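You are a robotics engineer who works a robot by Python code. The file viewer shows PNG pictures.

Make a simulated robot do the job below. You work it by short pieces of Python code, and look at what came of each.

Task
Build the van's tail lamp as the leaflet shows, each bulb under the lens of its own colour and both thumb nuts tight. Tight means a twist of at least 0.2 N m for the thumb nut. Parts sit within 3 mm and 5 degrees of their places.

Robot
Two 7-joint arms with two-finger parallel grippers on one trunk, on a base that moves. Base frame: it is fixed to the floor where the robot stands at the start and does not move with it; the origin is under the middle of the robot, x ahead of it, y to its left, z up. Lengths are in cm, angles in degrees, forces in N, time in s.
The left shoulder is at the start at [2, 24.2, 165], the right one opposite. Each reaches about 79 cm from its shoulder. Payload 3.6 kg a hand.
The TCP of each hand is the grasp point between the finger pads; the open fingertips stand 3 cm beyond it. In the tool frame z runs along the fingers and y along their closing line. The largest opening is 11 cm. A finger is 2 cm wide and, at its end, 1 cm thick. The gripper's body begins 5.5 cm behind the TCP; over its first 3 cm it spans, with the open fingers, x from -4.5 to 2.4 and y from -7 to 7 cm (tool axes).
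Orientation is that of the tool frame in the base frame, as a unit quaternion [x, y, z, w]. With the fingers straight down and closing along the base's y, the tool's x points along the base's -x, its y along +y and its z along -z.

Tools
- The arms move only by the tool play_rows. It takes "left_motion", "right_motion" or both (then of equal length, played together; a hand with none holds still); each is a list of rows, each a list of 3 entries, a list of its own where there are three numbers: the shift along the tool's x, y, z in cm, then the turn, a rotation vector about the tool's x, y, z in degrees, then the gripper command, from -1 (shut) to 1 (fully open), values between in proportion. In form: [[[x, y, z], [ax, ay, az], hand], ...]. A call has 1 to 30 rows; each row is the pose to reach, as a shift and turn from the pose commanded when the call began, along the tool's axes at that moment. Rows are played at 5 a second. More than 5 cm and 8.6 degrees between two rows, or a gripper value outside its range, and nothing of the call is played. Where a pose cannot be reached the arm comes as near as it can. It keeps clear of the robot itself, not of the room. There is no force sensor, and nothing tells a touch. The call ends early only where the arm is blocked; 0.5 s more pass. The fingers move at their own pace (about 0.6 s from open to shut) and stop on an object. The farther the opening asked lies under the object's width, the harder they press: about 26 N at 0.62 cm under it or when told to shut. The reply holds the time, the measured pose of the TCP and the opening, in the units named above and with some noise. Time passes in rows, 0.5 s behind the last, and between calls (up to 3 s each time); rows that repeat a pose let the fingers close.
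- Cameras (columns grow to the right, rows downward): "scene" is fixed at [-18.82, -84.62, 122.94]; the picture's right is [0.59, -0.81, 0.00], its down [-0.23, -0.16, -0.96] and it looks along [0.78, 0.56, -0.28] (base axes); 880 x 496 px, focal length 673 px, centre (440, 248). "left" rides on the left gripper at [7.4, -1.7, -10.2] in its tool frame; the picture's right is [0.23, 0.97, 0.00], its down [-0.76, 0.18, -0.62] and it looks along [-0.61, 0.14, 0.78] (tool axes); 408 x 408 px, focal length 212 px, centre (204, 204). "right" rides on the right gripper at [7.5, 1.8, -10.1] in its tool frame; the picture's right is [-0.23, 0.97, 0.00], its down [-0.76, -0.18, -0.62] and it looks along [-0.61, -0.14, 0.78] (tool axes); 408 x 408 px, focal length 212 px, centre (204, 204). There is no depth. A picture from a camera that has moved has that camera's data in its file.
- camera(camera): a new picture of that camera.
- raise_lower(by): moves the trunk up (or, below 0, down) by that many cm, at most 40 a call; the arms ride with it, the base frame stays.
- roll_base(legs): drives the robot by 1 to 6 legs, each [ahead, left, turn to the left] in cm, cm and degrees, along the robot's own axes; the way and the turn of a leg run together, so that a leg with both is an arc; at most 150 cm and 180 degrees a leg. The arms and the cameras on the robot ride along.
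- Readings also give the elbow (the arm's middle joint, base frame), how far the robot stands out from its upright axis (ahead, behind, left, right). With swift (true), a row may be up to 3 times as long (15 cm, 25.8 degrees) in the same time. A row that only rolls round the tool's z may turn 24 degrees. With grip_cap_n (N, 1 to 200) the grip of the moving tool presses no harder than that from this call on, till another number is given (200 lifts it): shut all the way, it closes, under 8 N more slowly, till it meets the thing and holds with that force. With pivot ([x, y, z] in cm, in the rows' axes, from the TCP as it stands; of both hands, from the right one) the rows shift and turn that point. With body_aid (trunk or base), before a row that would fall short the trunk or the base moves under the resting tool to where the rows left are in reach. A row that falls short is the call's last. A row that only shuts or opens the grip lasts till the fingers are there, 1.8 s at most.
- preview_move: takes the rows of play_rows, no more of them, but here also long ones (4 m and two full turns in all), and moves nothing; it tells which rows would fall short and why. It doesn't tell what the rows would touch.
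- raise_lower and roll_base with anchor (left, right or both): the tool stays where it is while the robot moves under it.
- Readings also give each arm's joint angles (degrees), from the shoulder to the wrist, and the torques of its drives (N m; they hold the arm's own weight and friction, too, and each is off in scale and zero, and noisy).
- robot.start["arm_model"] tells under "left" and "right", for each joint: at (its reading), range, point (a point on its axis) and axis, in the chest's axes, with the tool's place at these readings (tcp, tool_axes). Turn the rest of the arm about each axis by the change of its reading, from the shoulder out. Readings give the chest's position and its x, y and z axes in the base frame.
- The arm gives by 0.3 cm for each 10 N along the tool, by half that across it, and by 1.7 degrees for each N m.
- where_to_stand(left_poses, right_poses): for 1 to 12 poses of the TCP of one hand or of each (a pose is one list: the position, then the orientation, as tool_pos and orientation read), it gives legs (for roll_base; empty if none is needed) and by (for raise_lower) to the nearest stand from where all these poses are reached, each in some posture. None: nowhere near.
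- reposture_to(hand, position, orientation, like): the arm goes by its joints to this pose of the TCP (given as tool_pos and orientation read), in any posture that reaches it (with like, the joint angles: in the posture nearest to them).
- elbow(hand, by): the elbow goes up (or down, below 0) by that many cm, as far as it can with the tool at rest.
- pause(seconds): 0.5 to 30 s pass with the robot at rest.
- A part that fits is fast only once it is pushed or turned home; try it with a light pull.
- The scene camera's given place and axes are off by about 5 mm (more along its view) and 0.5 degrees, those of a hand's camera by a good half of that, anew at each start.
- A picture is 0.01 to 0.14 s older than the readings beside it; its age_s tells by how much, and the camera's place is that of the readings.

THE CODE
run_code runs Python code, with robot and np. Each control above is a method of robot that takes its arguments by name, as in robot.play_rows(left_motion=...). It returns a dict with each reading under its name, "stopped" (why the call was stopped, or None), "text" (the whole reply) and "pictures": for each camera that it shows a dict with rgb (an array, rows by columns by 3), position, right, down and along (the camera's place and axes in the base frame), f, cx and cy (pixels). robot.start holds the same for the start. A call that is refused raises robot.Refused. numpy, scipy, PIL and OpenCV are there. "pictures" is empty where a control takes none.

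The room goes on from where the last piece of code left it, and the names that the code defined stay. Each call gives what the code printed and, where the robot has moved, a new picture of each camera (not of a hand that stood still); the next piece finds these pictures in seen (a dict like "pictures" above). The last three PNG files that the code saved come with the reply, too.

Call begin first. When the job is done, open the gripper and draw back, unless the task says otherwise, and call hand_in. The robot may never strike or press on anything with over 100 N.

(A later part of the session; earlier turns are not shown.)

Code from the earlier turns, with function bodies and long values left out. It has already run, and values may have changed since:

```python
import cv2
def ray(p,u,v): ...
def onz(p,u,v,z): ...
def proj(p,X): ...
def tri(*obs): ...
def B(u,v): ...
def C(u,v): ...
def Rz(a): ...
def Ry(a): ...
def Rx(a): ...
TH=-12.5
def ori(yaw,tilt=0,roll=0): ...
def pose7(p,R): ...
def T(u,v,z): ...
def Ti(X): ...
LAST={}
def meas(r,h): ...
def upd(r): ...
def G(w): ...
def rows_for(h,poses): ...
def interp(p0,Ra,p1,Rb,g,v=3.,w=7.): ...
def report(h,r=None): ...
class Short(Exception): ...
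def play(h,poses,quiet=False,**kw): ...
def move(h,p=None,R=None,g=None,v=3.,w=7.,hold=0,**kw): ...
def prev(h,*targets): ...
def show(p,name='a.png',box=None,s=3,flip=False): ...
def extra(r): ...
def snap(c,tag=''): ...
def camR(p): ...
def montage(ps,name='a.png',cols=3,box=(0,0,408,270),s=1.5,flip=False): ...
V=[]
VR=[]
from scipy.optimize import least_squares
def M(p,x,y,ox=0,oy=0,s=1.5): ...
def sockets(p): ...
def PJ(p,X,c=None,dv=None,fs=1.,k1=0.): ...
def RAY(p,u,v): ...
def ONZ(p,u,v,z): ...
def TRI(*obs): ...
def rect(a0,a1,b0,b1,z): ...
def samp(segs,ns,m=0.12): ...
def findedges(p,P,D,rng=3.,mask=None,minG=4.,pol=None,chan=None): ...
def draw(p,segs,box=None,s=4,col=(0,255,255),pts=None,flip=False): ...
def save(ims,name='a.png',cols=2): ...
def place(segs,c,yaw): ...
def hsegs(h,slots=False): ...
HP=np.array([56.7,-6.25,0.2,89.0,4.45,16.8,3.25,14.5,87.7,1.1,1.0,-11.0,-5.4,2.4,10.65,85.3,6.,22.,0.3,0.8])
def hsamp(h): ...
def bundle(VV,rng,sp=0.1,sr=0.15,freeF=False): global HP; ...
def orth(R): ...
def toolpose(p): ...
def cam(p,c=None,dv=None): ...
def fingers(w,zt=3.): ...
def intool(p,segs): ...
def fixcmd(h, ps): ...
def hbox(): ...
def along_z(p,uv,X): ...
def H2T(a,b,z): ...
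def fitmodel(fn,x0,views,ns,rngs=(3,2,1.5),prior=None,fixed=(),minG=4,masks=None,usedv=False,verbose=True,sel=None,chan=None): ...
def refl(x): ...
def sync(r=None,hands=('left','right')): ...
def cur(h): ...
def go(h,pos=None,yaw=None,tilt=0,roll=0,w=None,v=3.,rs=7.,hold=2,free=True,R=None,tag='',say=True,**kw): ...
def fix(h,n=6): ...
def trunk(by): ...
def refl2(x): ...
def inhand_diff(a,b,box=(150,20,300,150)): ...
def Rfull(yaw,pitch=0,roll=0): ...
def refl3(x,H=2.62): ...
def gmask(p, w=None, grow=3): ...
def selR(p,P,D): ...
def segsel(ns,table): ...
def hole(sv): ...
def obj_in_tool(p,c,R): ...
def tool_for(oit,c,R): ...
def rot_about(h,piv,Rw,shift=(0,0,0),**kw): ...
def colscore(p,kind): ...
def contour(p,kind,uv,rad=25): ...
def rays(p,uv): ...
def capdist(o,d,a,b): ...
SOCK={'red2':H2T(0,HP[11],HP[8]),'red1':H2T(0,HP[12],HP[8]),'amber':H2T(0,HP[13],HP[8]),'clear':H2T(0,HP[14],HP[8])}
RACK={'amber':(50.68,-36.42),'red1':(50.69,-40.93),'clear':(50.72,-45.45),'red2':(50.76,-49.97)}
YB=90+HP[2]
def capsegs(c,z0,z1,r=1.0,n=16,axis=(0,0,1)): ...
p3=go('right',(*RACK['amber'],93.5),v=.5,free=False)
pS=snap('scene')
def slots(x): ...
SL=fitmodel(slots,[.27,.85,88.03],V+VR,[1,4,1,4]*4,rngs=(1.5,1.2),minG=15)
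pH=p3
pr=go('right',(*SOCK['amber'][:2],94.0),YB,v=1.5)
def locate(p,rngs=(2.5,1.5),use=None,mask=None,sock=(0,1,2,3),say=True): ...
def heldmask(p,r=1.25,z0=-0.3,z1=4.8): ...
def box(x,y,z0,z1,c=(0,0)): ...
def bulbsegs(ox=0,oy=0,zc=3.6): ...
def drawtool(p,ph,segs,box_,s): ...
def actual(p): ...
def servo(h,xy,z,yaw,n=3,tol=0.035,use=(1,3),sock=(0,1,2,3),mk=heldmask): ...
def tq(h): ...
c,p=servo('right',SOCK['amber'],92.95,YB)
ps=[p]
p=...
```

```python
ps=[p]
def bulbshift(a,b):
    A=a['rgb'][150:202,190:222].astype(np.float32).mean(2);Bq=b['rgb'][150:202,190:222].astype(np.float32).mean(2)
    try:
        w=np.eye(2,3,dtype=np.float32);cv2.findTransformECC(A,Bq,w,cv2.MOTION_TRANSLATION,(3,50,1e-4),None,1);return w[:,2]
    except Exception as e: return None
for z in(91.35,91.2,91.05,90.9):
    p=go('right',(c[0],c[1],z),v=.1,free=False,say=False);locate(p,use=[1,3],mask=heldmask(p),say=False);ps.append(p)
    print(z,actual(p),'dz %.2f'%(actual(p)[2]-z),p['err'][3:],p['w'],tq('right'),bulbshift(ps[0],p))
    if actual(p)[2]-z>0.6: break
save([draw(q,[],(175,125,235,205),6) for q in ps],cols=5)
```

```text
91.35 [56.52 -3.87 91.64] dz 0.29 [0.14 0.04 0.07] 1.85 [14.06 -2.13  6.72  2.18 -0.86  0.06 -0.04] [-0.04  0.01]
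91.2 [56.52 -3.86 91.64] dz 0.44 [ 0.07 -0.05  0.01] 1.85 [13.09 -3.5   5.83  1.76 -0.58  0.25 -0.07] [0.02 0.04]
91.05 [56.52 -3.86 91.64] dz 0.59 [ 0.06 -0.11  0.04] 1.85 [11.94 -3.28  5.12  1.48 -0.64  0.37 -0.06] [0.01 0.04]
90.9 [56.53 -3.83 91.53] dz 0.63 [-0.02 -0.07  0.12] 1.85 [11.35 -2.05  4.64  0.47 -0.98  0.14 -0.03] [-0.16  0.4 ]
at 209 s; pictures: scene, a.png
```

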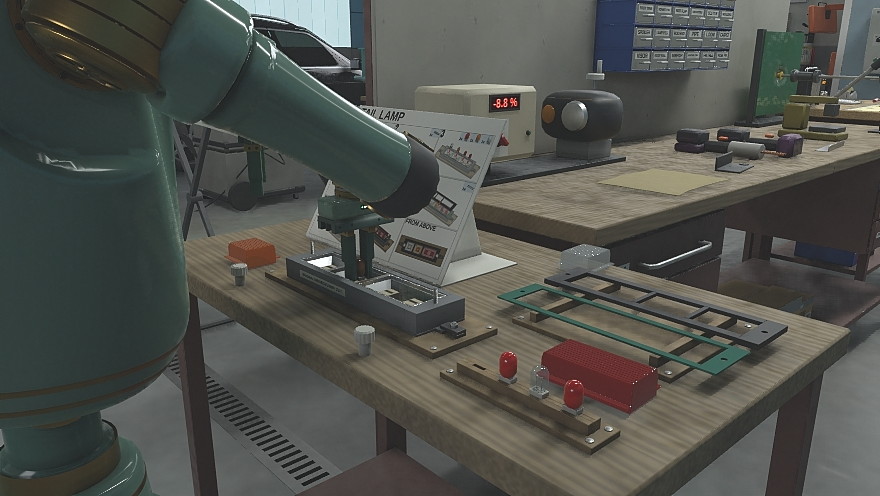

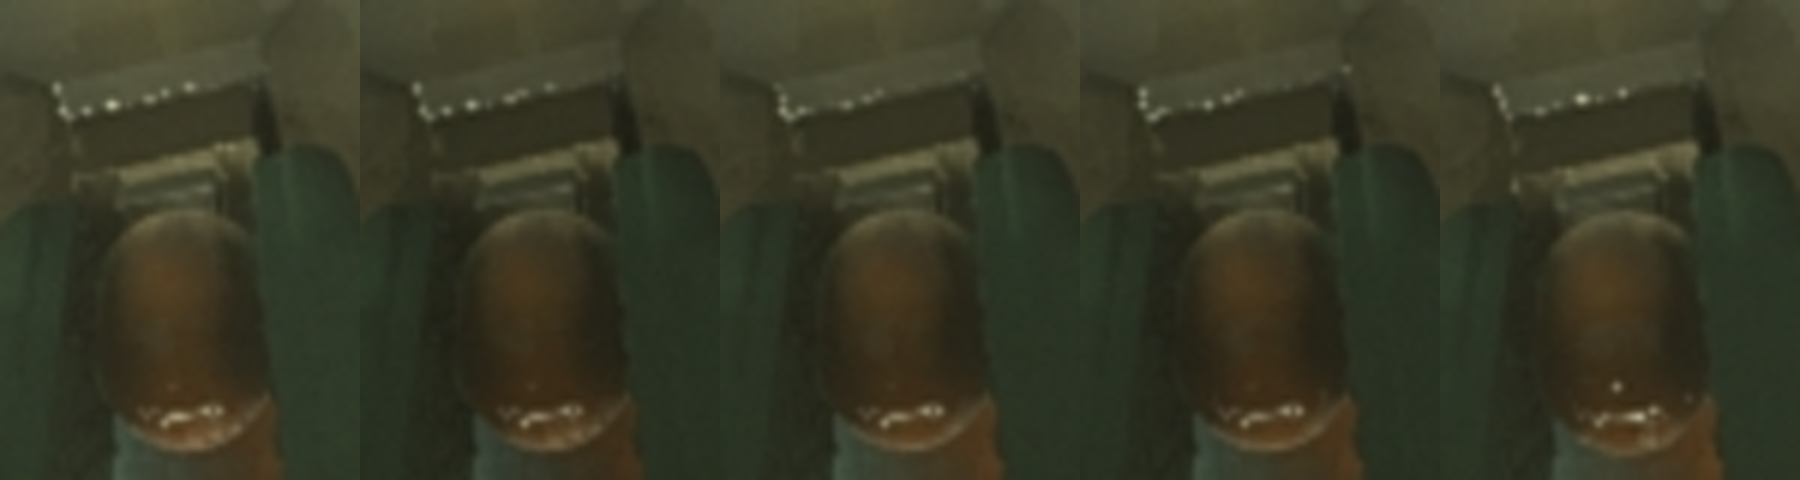

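```python
p0=p;ps=[p]
for z in(91.45,91.6,91.72,91.82):
    p=go('right',(c[0],c[1],z),v=.15,free=False,say=False);locate(p,use=[1,3],mask=heldmask(p),say=False);ps.append(p)
    print(z,actual(p),'dz %.2f'%(actual(p)[2]-z),p['err'][3:],p['w'],tq('right'),bulbshift(p0,p))
save([draw(q,[],(175,125,235,205),6) for q in ps],cols=5)
```

```text
91.45 [56.52 -3.83 91.53] dz 0.08 [-0.   -0.07  0.1 ] 1.85 [15.13 -2.64  7.66  2.37 -0.67 -0.22 -0.02] [ 0.02 -0.  ]
91.6 [56.52 -3.83 91.53] dz -0.07 [-0.   -0.06  0.09] 1.85 [17.13 -2.66  9.37  3.21 -0.61 -0.35  0.  ] [-0.01 -0.03]
91.72 [56.53 -3.82 91.53] dz -0.19 [-0.07 -0.01  0.06] 1.85 [18.75 -3.05 10.25  3.76 -0.79 -0.16 -0.02] [-0.03  0.01]
91.82 [56.52 -3.83 91.54] dz -0.28 [-0.04 -0.02  0.01] 1.85 [18.77 -3.17 10.31  4.24 -0.66 -0.4   0.  ] [-0.03 -0.01]
at 212 s; pictures: scene, a.png
```

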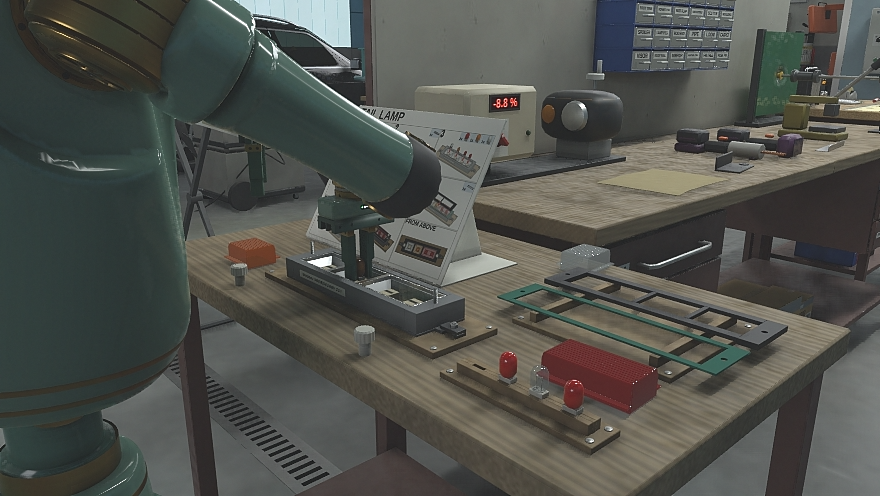

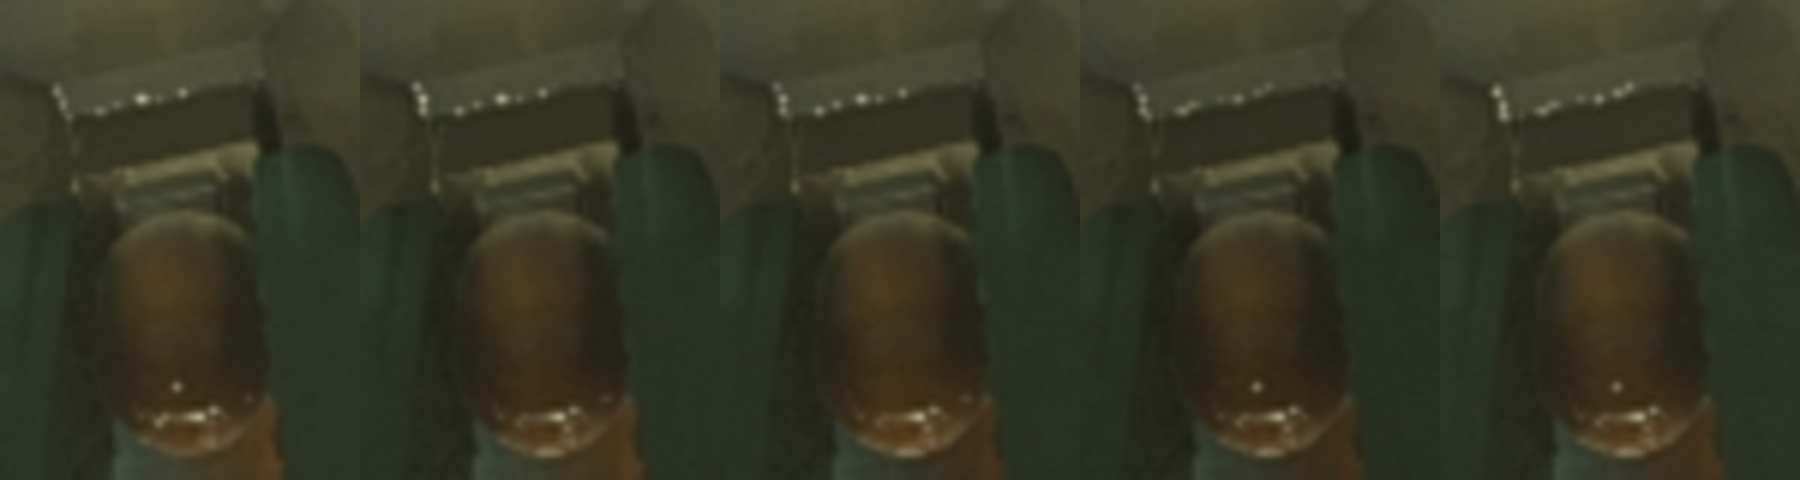

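```python
go('right',(c[0],c[1],91.5),v=.2,free=False)
go('right',w=3.0,hold=2,free=False)
p=go('right',(c[0],c[1],98.5),v=2)
pS=snap('scene')
go('right',(*RACK['clear'],98.5),YB,w=3.6)
p1=go('right',(*RACK['clear'],94.2),YB,v=1.5);fix('right',2)
save([draw(p,capsegs(SOCK['amber'],89.5,90.75),(160,90,260,190),8),draw(pS,capsegs(SOCK['amber'],89.5,90.75),(330,240,390,300),13),draw(p1,capsegs(RACK['clear'],88.3,89.55),(160,110,260,210),8)],cols=3)
```

```text
right 133 at [56.53 -3.81 91.57] err [-0.16 -0.02  0.07 -0.09 -0.    0.03] w 1.85 q [63.4, 2.9, -74.8, 78.2, 95.1, -116.5, 18.0]
right 134 at [56.79 -3.78 91.46] err [ 0.1   0.02 -0.04  0.04  0.1   0.02] w 2.99 q [63.4, 3.0, -74.7, 78.1, 95.0, -116.4, 17.8]
right 135 at [56.65 -3.78 98.44] err [-0.04  0.02 -0.06  0.07  0.08  0.  ] w 2.99 q [71.1, 3.8, -73.8, 83.5, 107.8, -125.0, 27.2]
right 137 at [ 50.64 -45.45  98.61] err [-0.08 -0.    0.11  0.11  0.02  0.04] w 3.57 q [48.1, 73.7, -51.1, 114.9, 110.8, -107.8, -19.0]
right 138 at [ 50.65 -45.41  94.24] err [-0.07  0.04  0.04 -0.02  0.14  0.04] w 3.57 q [43.1, 71.6, -52.1, 111.9, 103.1, -101.1, -23.0]
fix right [-0.08  0.02  0.07  0.04  0.08  0.04]
at 220 s; pictures: scene, right
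```

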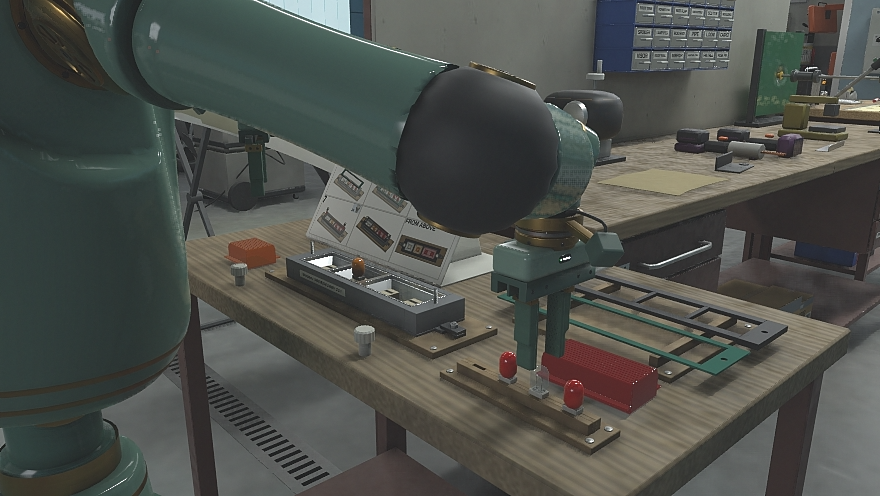

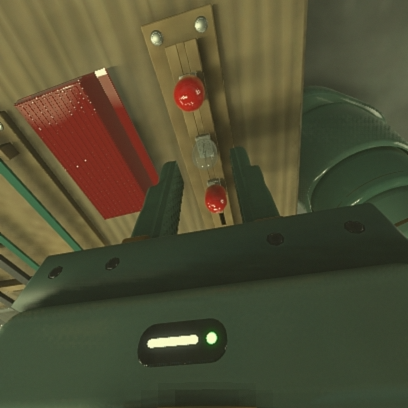

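View /workdir/runs/start0/a.png

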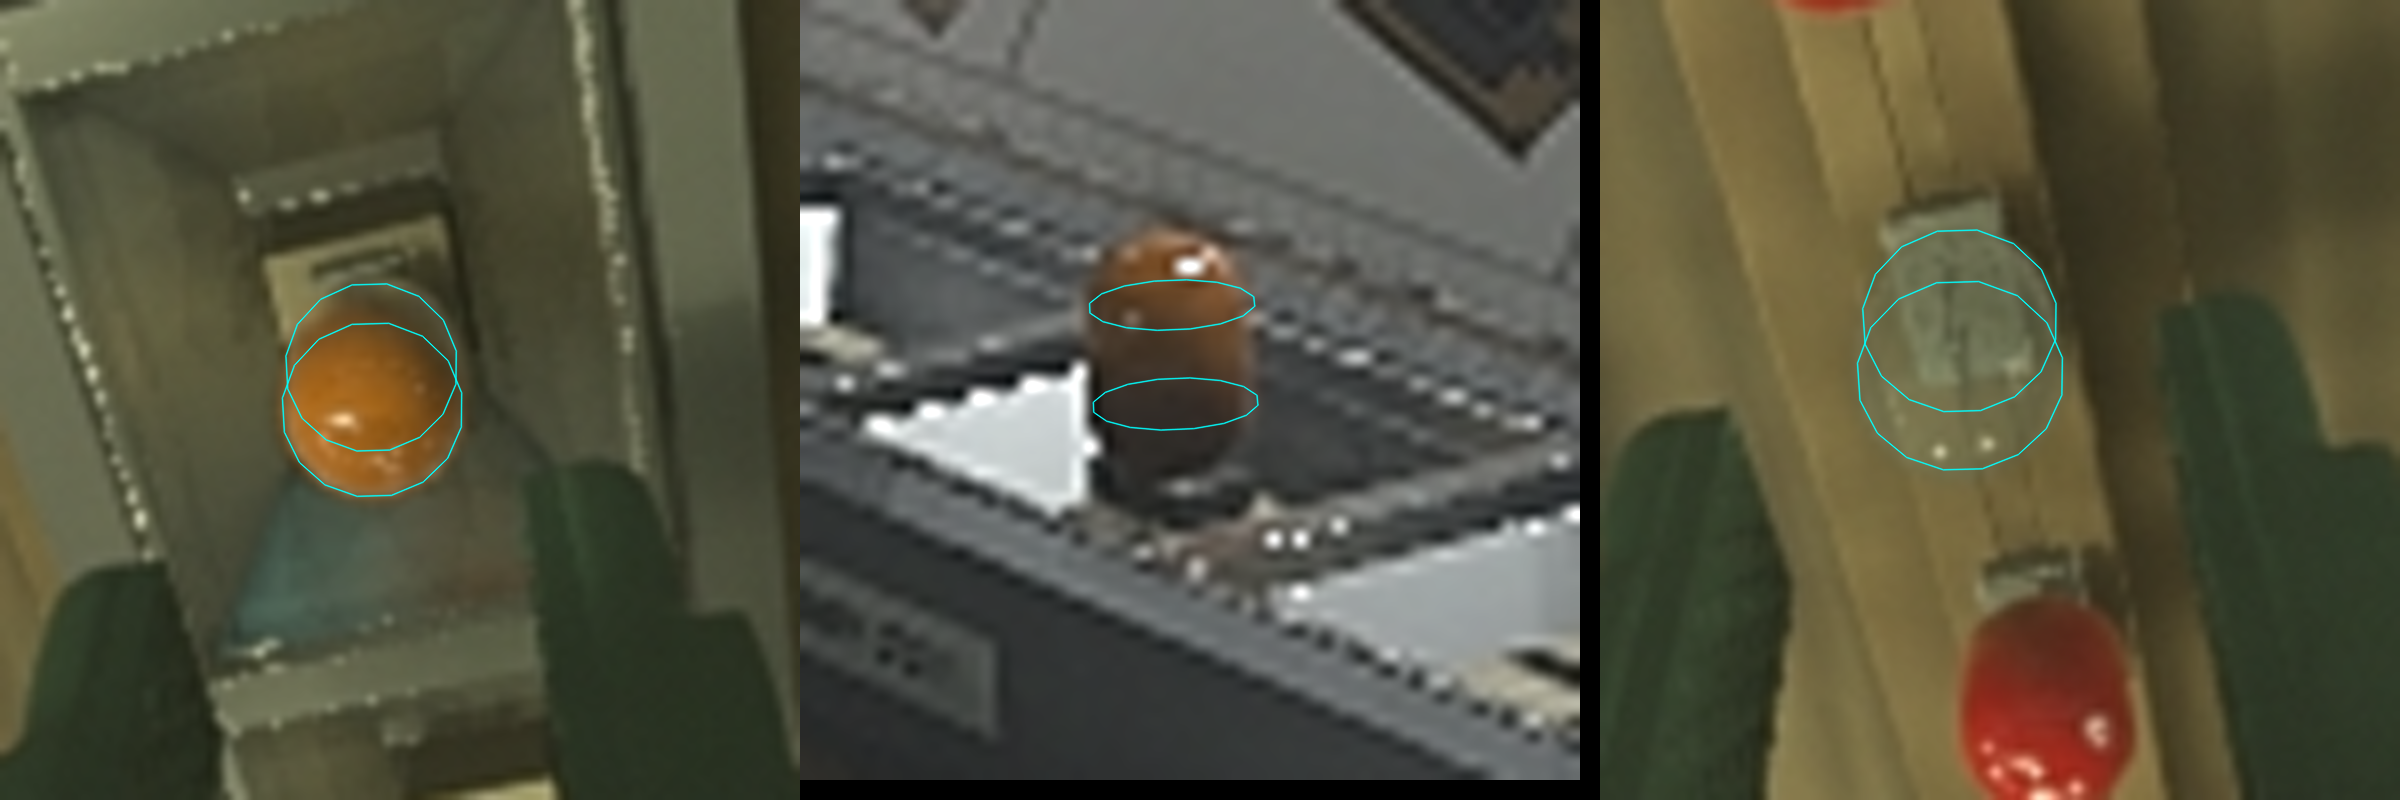

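```python
def pick_bulb(k):
    p0=go('right',(*RACK[k],91.3),YB,v=1.2,say=False)
    p0=go('right',(*RACK[k],90.45),YB,v=.5)
    p1=go('right',w=0,hold=4,free=False,grip_cap_n=15)
    assert 1.7<p1['w']<2.0
    p2=go('right',(*RACK[k],91.0),v=.2,free=False,say=False)
    p3=go('right',(*RACK[k],93.5),v=.5,free=False)
    assert 1.7<p3['w']<2.0
    go('right',(*RACK[k],98.5),v=2,say=False)
    go('right',(*SOCK[k][:2],98.5),YB);fix('right',2)
    pr=go('right',(*SOCK[k][:2],94.0),YB,v=1.5)
    return p0,p3,pr
p0,pH,pr=pick_bulb('clear')
def heldmask2(p,done):
    m=heldmask(p);a=np.linspace(0,6.28,12)
    for k in done:
        c=np.array([(SOCK[k][0]+1.15*np.cos(x),SOCK[k][1]+1.15*np.sin(x),z) for x in a for z in(88,91.8)])
        o,R=cam(p)
        if ((c-o)@R[:,2]).min()>1: cv2.fillConvexPoly(m,cv2.convexHull(np.round(PJ(p,c)).astype(np.int32)),0)
    return m
DONE=['amber']
mk=lambda p:heldmask2(p,DONE)
c,p=servo('right',SOCK['clear'],92.95,YB,use=(1,2,3),mk=mk)
save([drawtool(pH,pH,bulbsegs(),(185,130,225,175),16),drawtool(p,p,bulbsegs(),(185,130,225,175),16),draw(p,[],(185,130,225,175),16)],cols=3)
```

```text
right 140 at [ 50.65 -45.41  90.39] err [-0.07  0.04 -0.06 -0.28 -0.12 -0.03] w 3.57 q [39.2, 69.1, -53.2, 108.8, 96.4, -95.7, -25.9]
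right 141 at [ 50.78 -45.45  90.46] err [ 0.06  0.    0.01 -0.24 -0.02  0.01] w 1.91 q [39.4, 69.0, -53.2, 108.5, 96.7, -96.0, -26.0]
right 143 at [ 50.67 -45.39  93.53] err [-0.05  0.06  0.03 -0.25 -0.07  0.05] w 1.91 q [42.3, 71.3, -52.4, 111.7, 101.6, -100.1, -23.3]
right 145 at [56.65  4.43 98.45] err [ 0.12  0.06 -0.05 -0.31 -0.09  0.1 ] w 1.91 q [72.3, -11.9, -73.5, 65.6, 102.6, -122.5, 23.8]
fix right [ 0.01 -0.02 -0.07 -0.29 -0.07  0.08]
right 146 at [56.62  4.54 94.23] err [ 0.09  0.16  0.23  0.01 -0.27 -0.07] w 1.91 q [67.7, -12.5, -74.7, 62.1, 94.7, -116.0, 17.8]
locate 147 [-0.03 -0.07 -0.03] 23 0.21 tool [56.56  4.41 93.01]
at 235 s; pictures: scene, right, a.png
```

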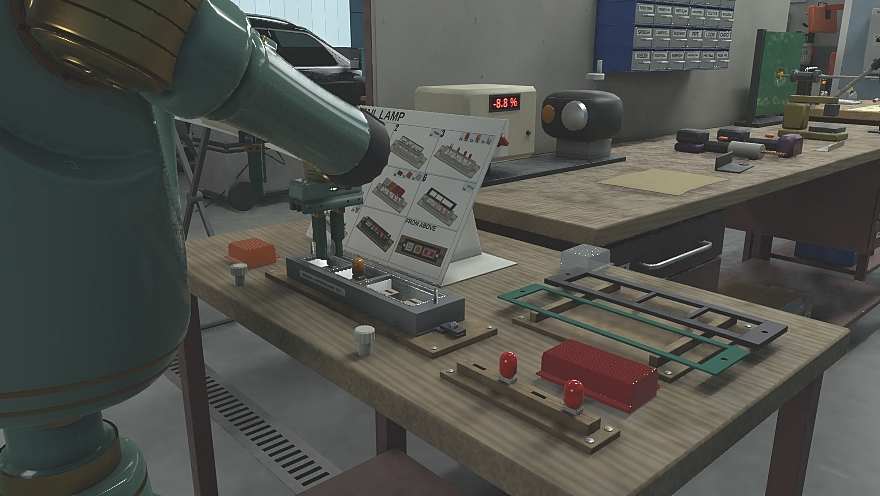

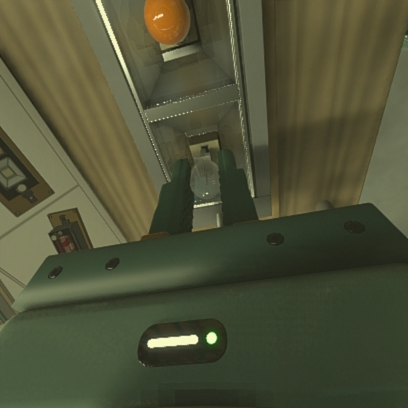

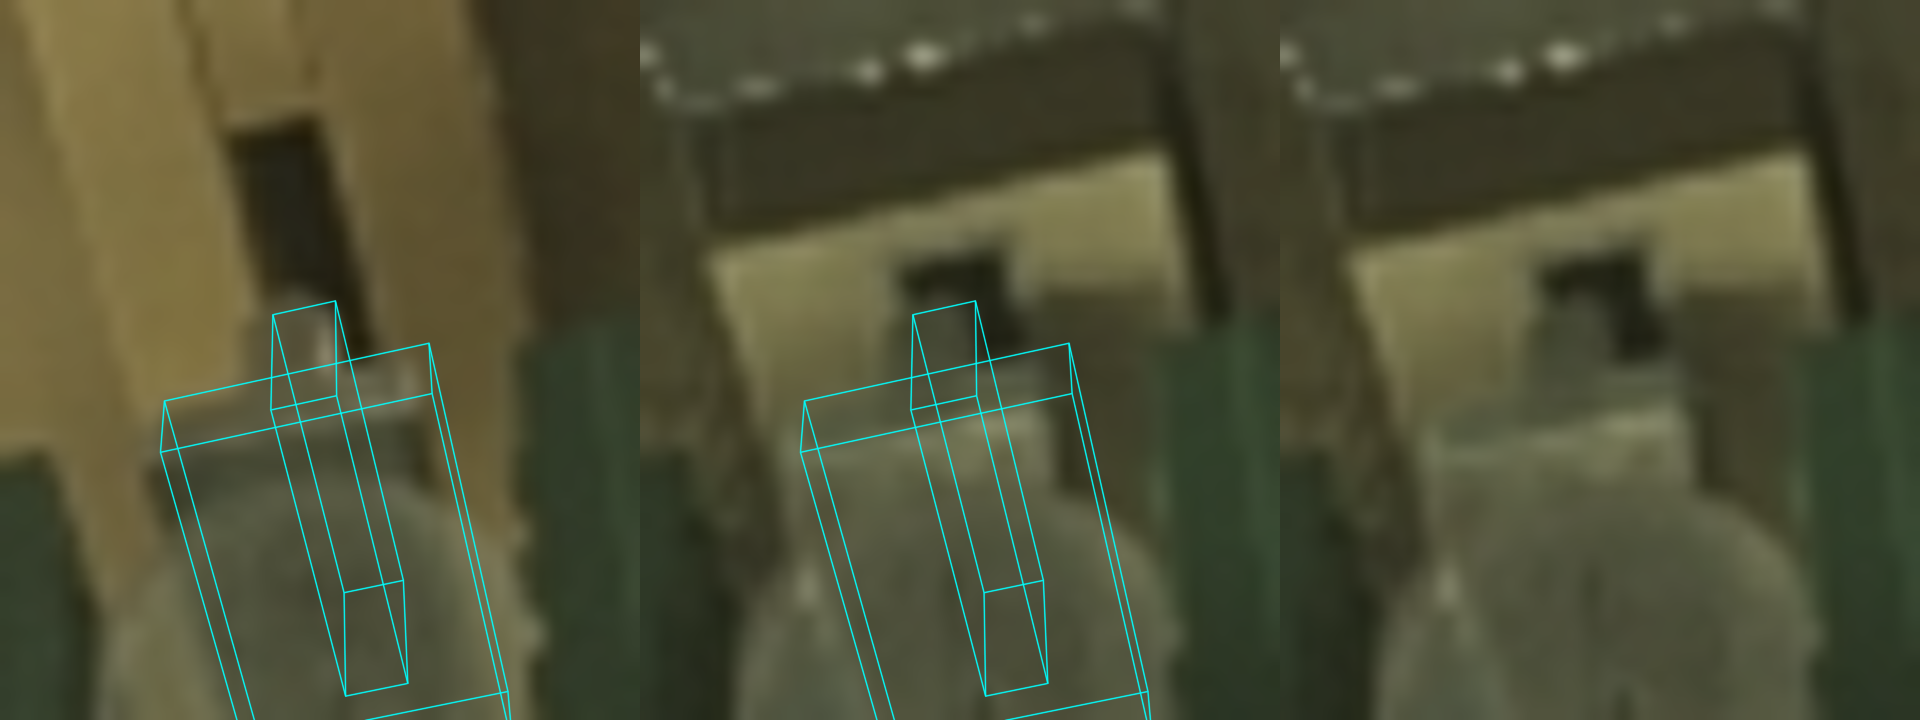

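```python
def insert_bulb(c,use=(1,3)):
    ps=[]
    def step(z,v=.2):
        p=go('right',(c[0],c[1],z),v=v,free=False,say=False);locate(p,use=list(use),mask=mk(p),say=False);ps.append(p)
        print(z,actual(p),'dz %.2f'%(actual(p)[2]-z),p['err'][3:],p['w'],tq('right'),bulbshift(ps[0],p));return actual(p)[2]
    for z in(92.95,92.6,92.3,92.0,91.7):
        if step(z)-z>0.3: print('STUCK');return ps,False
    for z in(91.45,91.25,91.08): za=step(z,.1)
    for z in(za-.05,za+.12,za+.27): zb=step(z,.15)
    ok=zb-za<0.08
    step(za-.03)
    return ps,ok
c[0]-=0.06
ps,ok=insert_bulb(c,(1,2,3));print(ok)
save([draw(q,[],(175,125,235,205),5.5) for q in ps],cols=6)
```

```text
92.95 [56.57  4.42 93.01] dz 0.06 [-0.   -0.16 -0.18] 1.91 [15.11 -4.95  7.07  4.12 -0.04 -0.06 -0.07] [-0.  0.]
92.6 [56.5   4.41 92.59] dz -0.01 [-0.  -0.1  0. ] 1.91 [14.47 -5.6   7.    4.21 -0.13 -0.02 -0.06] [-0.03  0.02]
92.3 [56.47  4.43 92.38] dz 0.08 [ 0.02 -0.03 -0.02] 1.91 [15.21 -4.69  6.85  3.9  -0.28  0.04 -0.02] [0.01 0.07]
92.0 [56.47  4.38 92.13] dz 0.13 [ 0.1  -0.14 -0.1 ] 1.91 [15.35 -4.99  7.04  3.98 -0.3   0.01 -0.1 ] [0.1  0.12]
91.7 [56.47  4.38 91.76] dz 0.06 [ 0.07 -0.12  0.01] 1.91 [15.11 -4.53  6.82  3.92 -0.32 -0.06  0.  ] [0.23 0.45]
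91.45 [56.47  4.39 91.64] dz 0.19 [-0.14 -0.1  -0.05] 1.91 [13.64 -5.04  6.25  2.92 -0.25  0.09 -0.11] [0.31 0.63]
91.25 [56.47  4.39 91.63] dz 0.38 [-0.14 -0.22 -0.  ] 1.91 [12.35 -4.    4.79  2.74 -0.18  0.13 -0.02] [0.35 0.76]
91.08 [56.47  4.4  91.62] dz 0.54 [-0.12 -0.36  0.09] 1.91 [10.36 -3.25  3.94  2.3  -0.16  0.31 -0.01] [0.26 0.6 ]
91.57498108740637 [56.47  4.4  91.63] dz 0.05 [-0.1  -0.29  0.11] 1.91 [14.92 -4.97  6.69  3.82 -0.27  0.04  0.  ] [0.24 0.54]
91.74498108740637 [56.47  4.4  91.63] dz -0.12 [-0.1  -0.28  0.09] 1.91 [17.6  -6.23  8.66  4.05 -0.32 -0.06 -0.03] [0.24 0.58]
91.89498108740636 [56.49  4.36 91.92] dz 0.03 [ 0.01 -0.26 -0.03] 1.91 [14.07 -4.87  6.8   3.89 -0.11 -0.06 -0.1 ] [0.12 0.25]
91.59498108740637 [56.48  4.38 91.64] dz 0.05 [ 0.08 -0.15  0.04] 1.91 [14.52 -4.5   6.13  3.67 -0.14 -0.25 -0.07] [0.2  0.52]
False
at 246 s; pictures: scene, right, a.png
```

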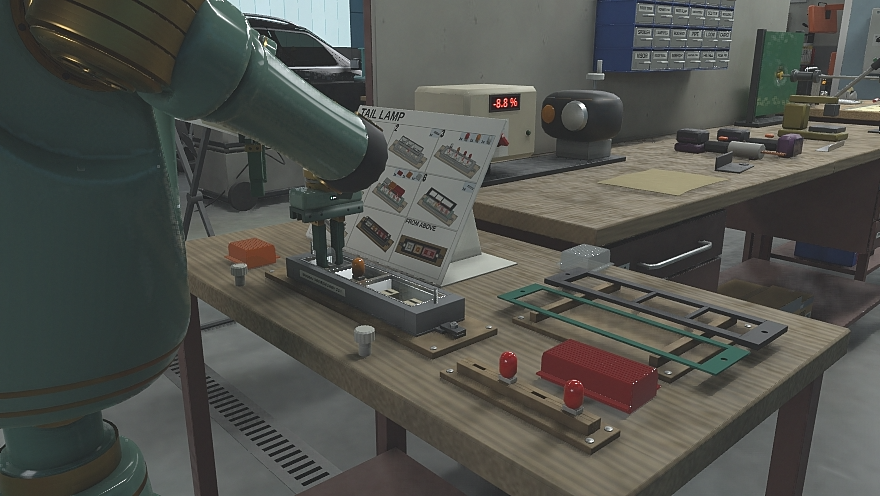

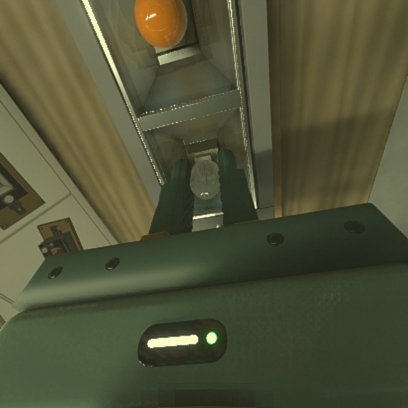

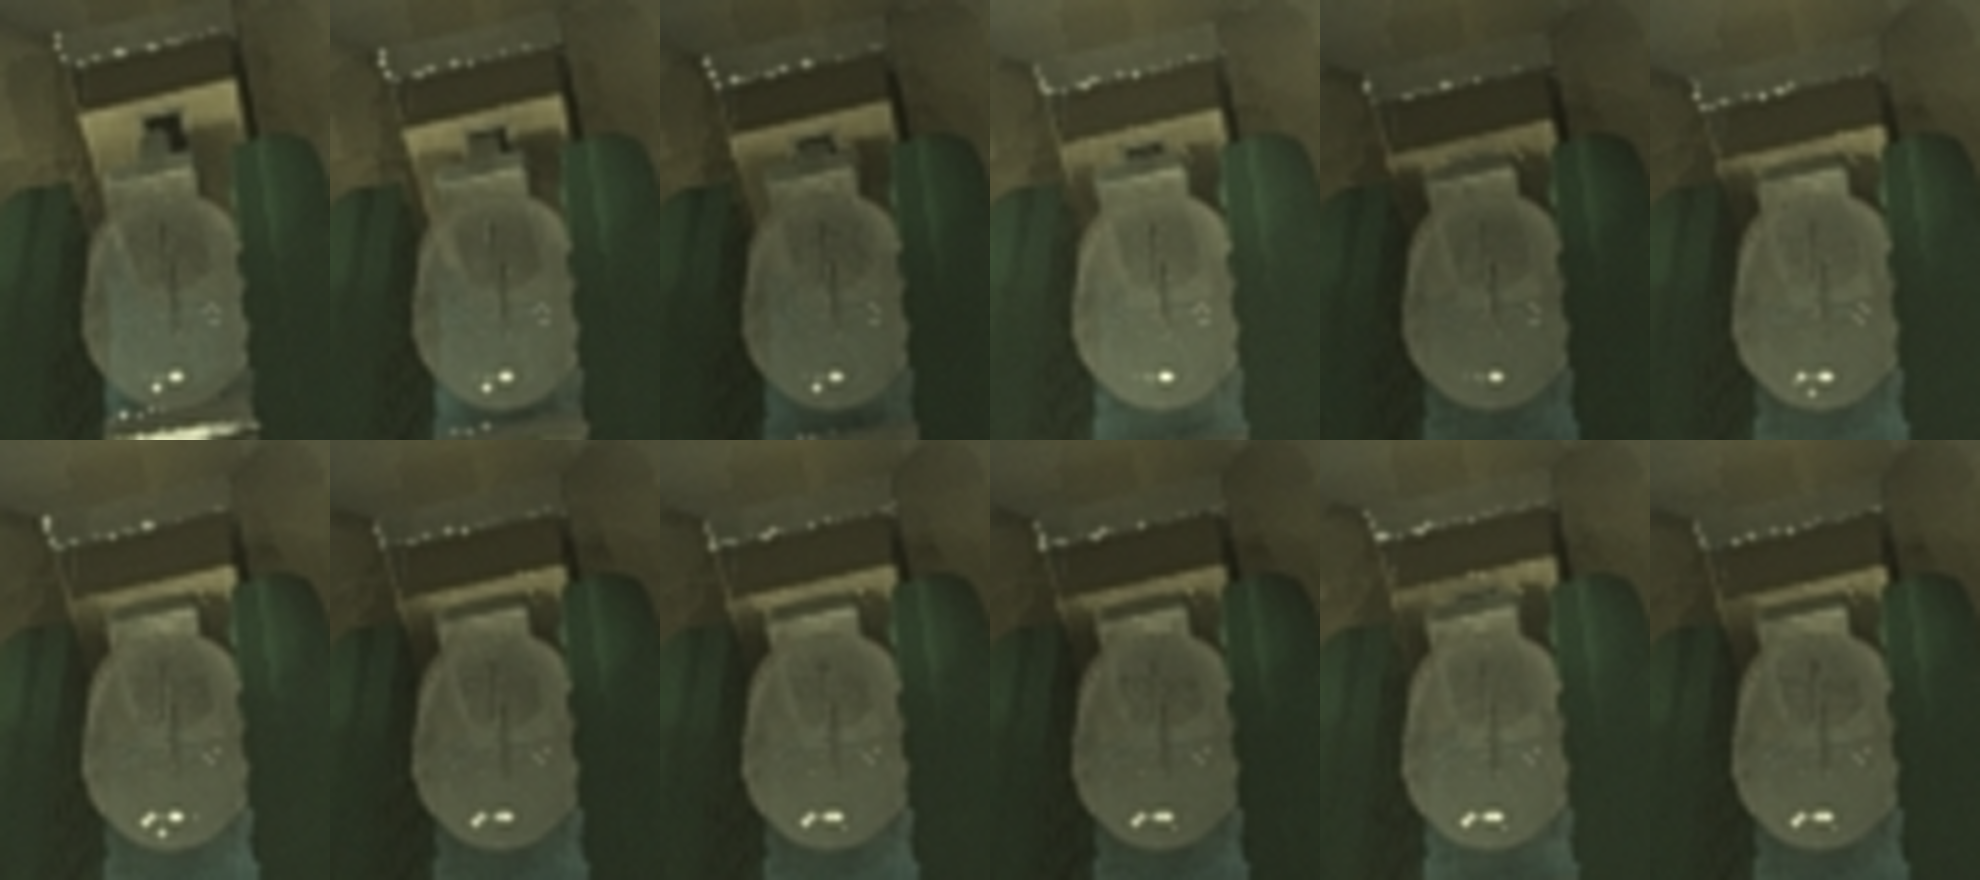

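```python
def stepz(c,z,use,v=.15,ref=None):
    p=go('right',(c[0],c[1],z),v=v,free=False,say=False);locate(p,use=list(use),mask=mk(p),say=False)
    print('%.2f'%z,actual(p),'dz %.2f'%(actual(p)[2]-z),p['w'],tq('right'));return actual(p)[2]
use=(1,2,3)
for z in(91.4,91.2,91.05): za=stepz(c,z,use,.1)
for z in(za-.05,za+.11): zb=stepz(c,z,use)
print('held',zb-za)
for z in(za-.2,za-.4,za-.06): stepz(c,z,use)
```

```text
91.40 [56.47  4.41 91.63] dz 0.23 1.91 [12.9  -3.52  5.07  3.18 -0.1  -0.21 -0.06]
91.20 [56.48  4.39 91.62] dz 0.42 1.91 [12.25 -4.17  4.72  2.46 -0.18  0.09 -0.07]
91.05 [56.48  4.4  91.63] dz 0.58 1.91 [10.33 -3.9   3.27  1.97 -0.18  0.29 -0.01]
91.58 [56.48  4.4  91.63] dz 0.05 1.91 [14.86 -4.97  6.9   3.07 -0.28  0.   -0.04]
91.74 [56.48  4.4  91.63] dz -0.11 1.91 [17.04 -6.12  8.59  4.15 -0.34 -0.05 -0.02]
held 0.00022751379707131036
91.43 [56.48  4.39 91.63] dz 0.20 1.91 [14.63 -4.88  6.39  3.7  -0.26  0.15 -0.05]
91.23 [56.48  4.4  91.63] dz 0.40 1.91 [12.75 -4.39  5.27  2.7  -0.27  0.26 -0.01]
91.57 [56.48  4.4  91.63] dz 0.06 1.91 [15.36 -5.06  6.98  3.55 -0.32  0.07 -0.01]
at 254 s; pictures: scene
```

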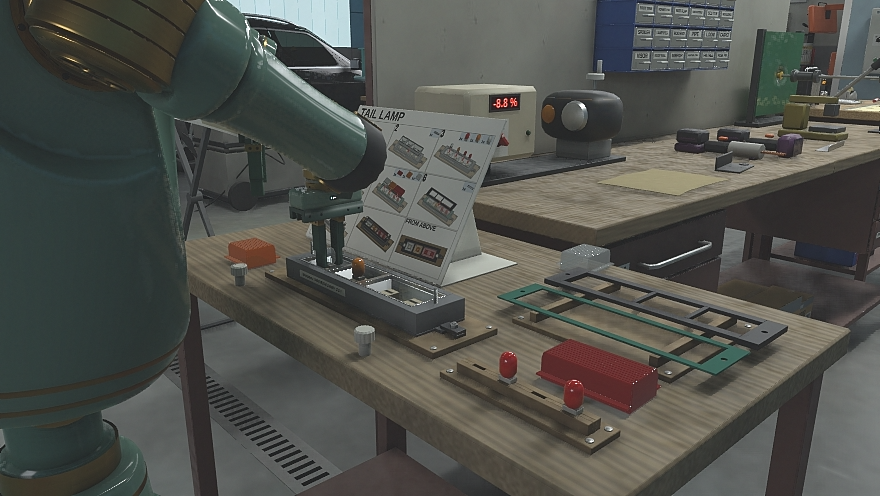

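```python
go('right',w=3.0,hold=2,free=False)
print('empty hand')
for z in(91.9,91.7,91.58,91.74,91.9): stepz(c,z,use)
p=go('right',(c[0],c[1],98.5),v=2)
pS=snap('scene');DONE.append('clear')
go('right',(*RACK['red1'],98.5),YB,w=3.6)
p1=go('right',(*RACK['red1'],94.2),YB,v=1.5);fix('right',2)
save([draw(p,capsegs(SOCK['clear'],89.5,90.75),(160,90,260,190),6),draw(pS,[],(295,235,385,295),8),draw(p1,capsegs(RACK['red1'],88.3,89.55),(160,110,260,210),6)],cols=2)
```

```text
right 168 at [56.49  4.36 91.52] err [ 0.02 -0.02 -0.05 -0.18 -0.17 -0.58] w 2.99 q [65.4, -13.0, -75.4, 59.4, 90.7, -112.2, 14.7]
empty hand
91.90 [56.5   4.45 91.85] dz -0.05 2.99 [14.88 -5.43  6.38  3.77 -0.05 -0.11 -0.04]
91.70 [56.52  4.42 91.7 ] dz 0.00 2.99 [15.34 -5.59  6.78  4.25 -0.03 -0.04 -0.03]
91.58 [56.55  4.44 91.59] dz 0.01 2.99 [15.01 -4.93  6.5   4.28  0.01 -0.03 -0.01]
91.74 [56.57  4.38 91.77] dz 0.03 2.99 [14.97 -5.63  6.89  3.82 -0.03 -0.07 -0.05]
91.90 [56.49  4.39 91.91] dz 0.01 2.99 [15.11 -5.3   6.88  3.57  0.01 -0.02 -0.08]
right 174 at [56.52  4.37 98.49] err [ 0.04 -0.01 -0.01  0.   -0.37 -0.45] w 2.99 q [72.1, -11.6, -73.3, 66.2, 102.5, -122.6, 24.5]
right 176 at [ 50.48 -40.86  98.45] err [-0.21  0.07 -0.05 -0.04 -0.22 -0.47] w 3.57 q [49.4, 68.2, -52.1, 118.9, 110.6, -112.9, -7.9]
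right 177 at [ 50.58 -40.79  94.02] err [-0.11  0.14 -0.18 -0.02 -0.2  -0.43] w 3.57 q [43.9, 66.0, -52.8, 115.9, 102.2, -106.8, -12.2]
fix right [-0.16  0.1  -0.12 -0.03 -0.21 -0.45]
at 266 s; pictures: scene, right, a.png
```

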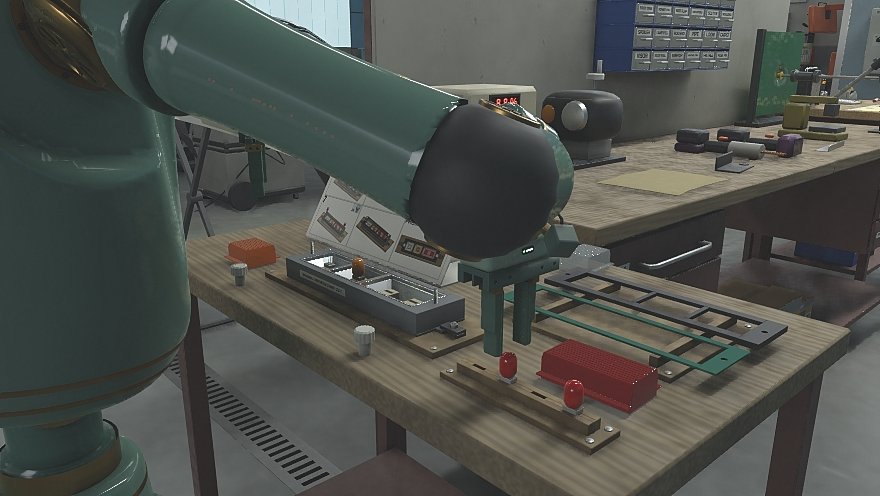

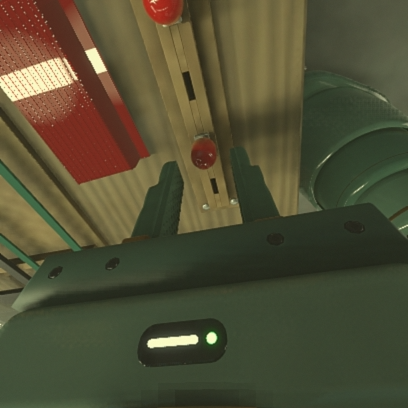

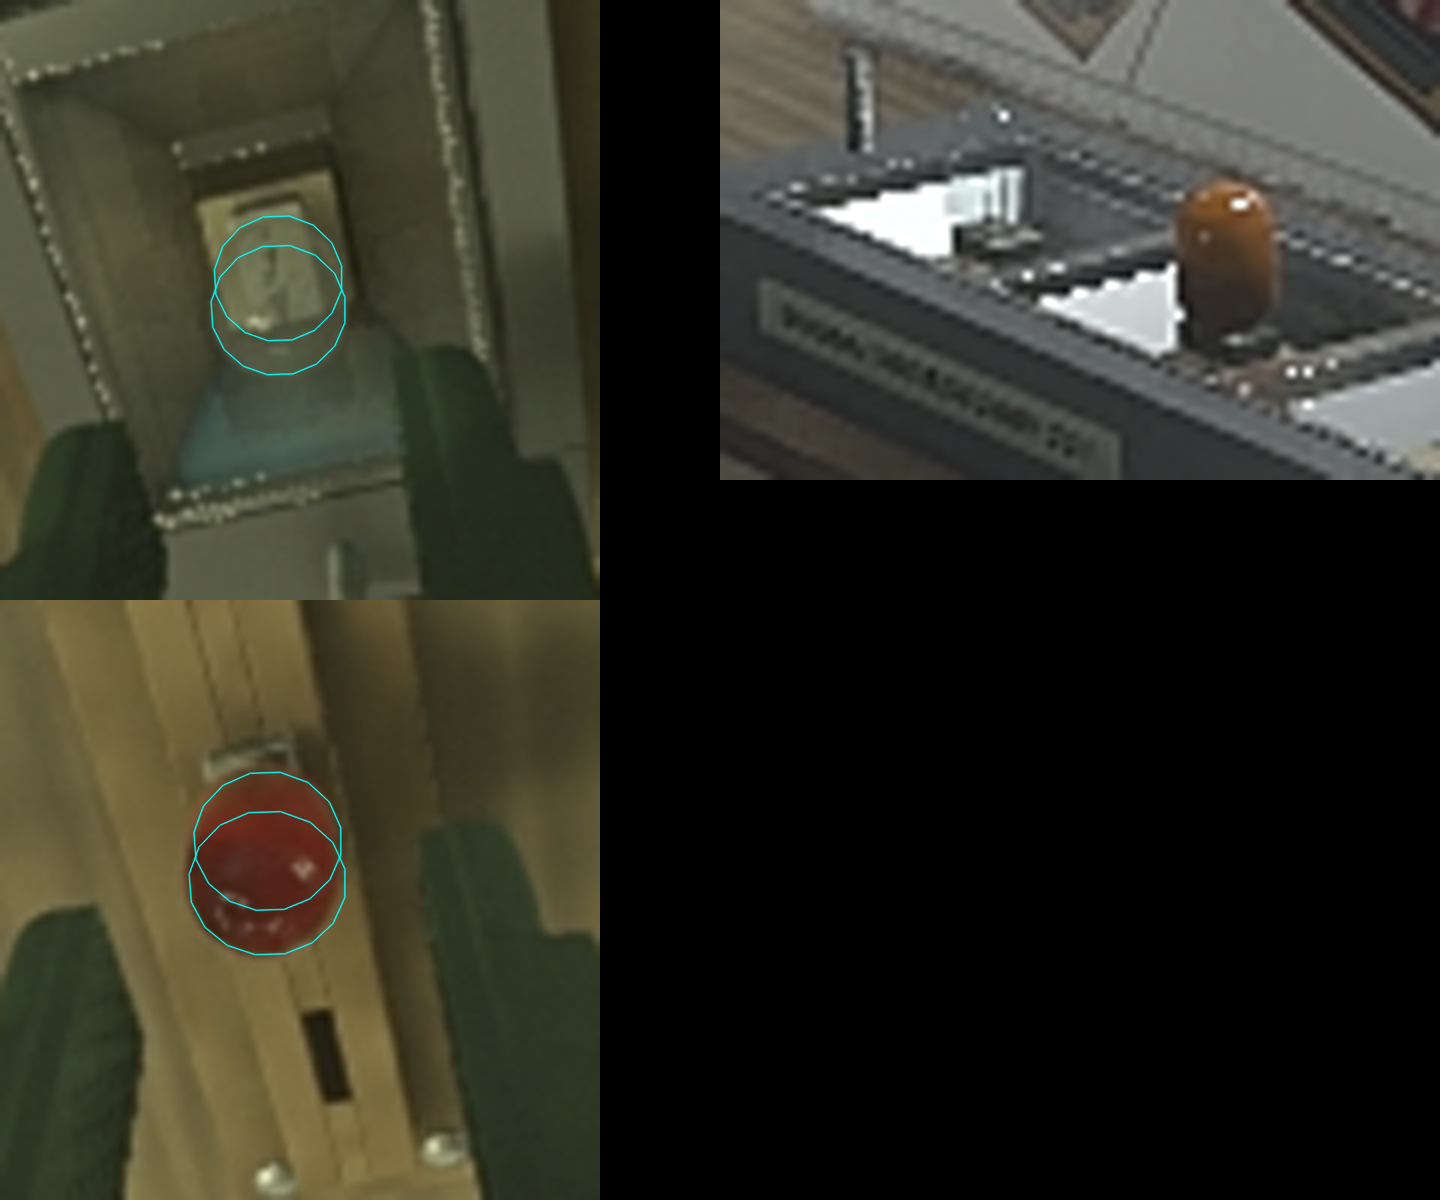

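```python
p0,pH,pr=pick_bulb('red1')
c,p=servo('right',SOCK['red1'],92.95,YB,use=(1,3),mk=mk)
save([drawtool(pH,pH,bulbsegs(),(185,130,225,175),16),drawtool(p,p,bulbsegs(),(185,130,225,175),16),draw(p,[],(185,130,225,175),16)],cols=3)
```

```text
right 179 at [ 50.86 -40.96  90.5 ] err [ 0.17 -0.03  0.05  0.25  0.32  0.08] w 3.57 q [40.2, 63.7, -53.3, 111.7, 96.6, -102.0, -17.1]
right 180 at [ 50.73 -40.92  90.5 ] err [0.04 0.01 0.05 0.08 0.15 0.1 ] w 1.88 q [40.2, 63.6, -53.4, 112.0, 96.3, -102.1, -16.8]
right 182 at [ 50.74 -40.94  93.5 ] err [ 0.05 -0.01  0.    0.13  0.16  0.07] w 1.88 q [43.6, 65.6, -53.0, 114.7, 101.6, -106.1, -13.9]
right 184 at [ 56.5  -11.7   98.62] err [-0.12 -0.1   0.12  0.03  0.18  0.06] w 1.88 q [69.0, 17.4, -71.4, 95.9, 111.0, -127.2, 26.6]
fix right [-0.07 -0.08  0.08  0.03  0.15  0.09]
right 185 at [ 56.45 -11.6   93.91] err [-0.17 -0.   -0.09  0.02  0.21  0.2 ] w 1.88 q [63.0, 16.5, -71.0, 92.6, 101.8, -122.7, 20.5]
locate 186 [-0.01 -0.06 -0.03] 41 0.16 tool [ 56.6  -11.58  92.95]
at 279 s; pictures: scene, right, a.png
```

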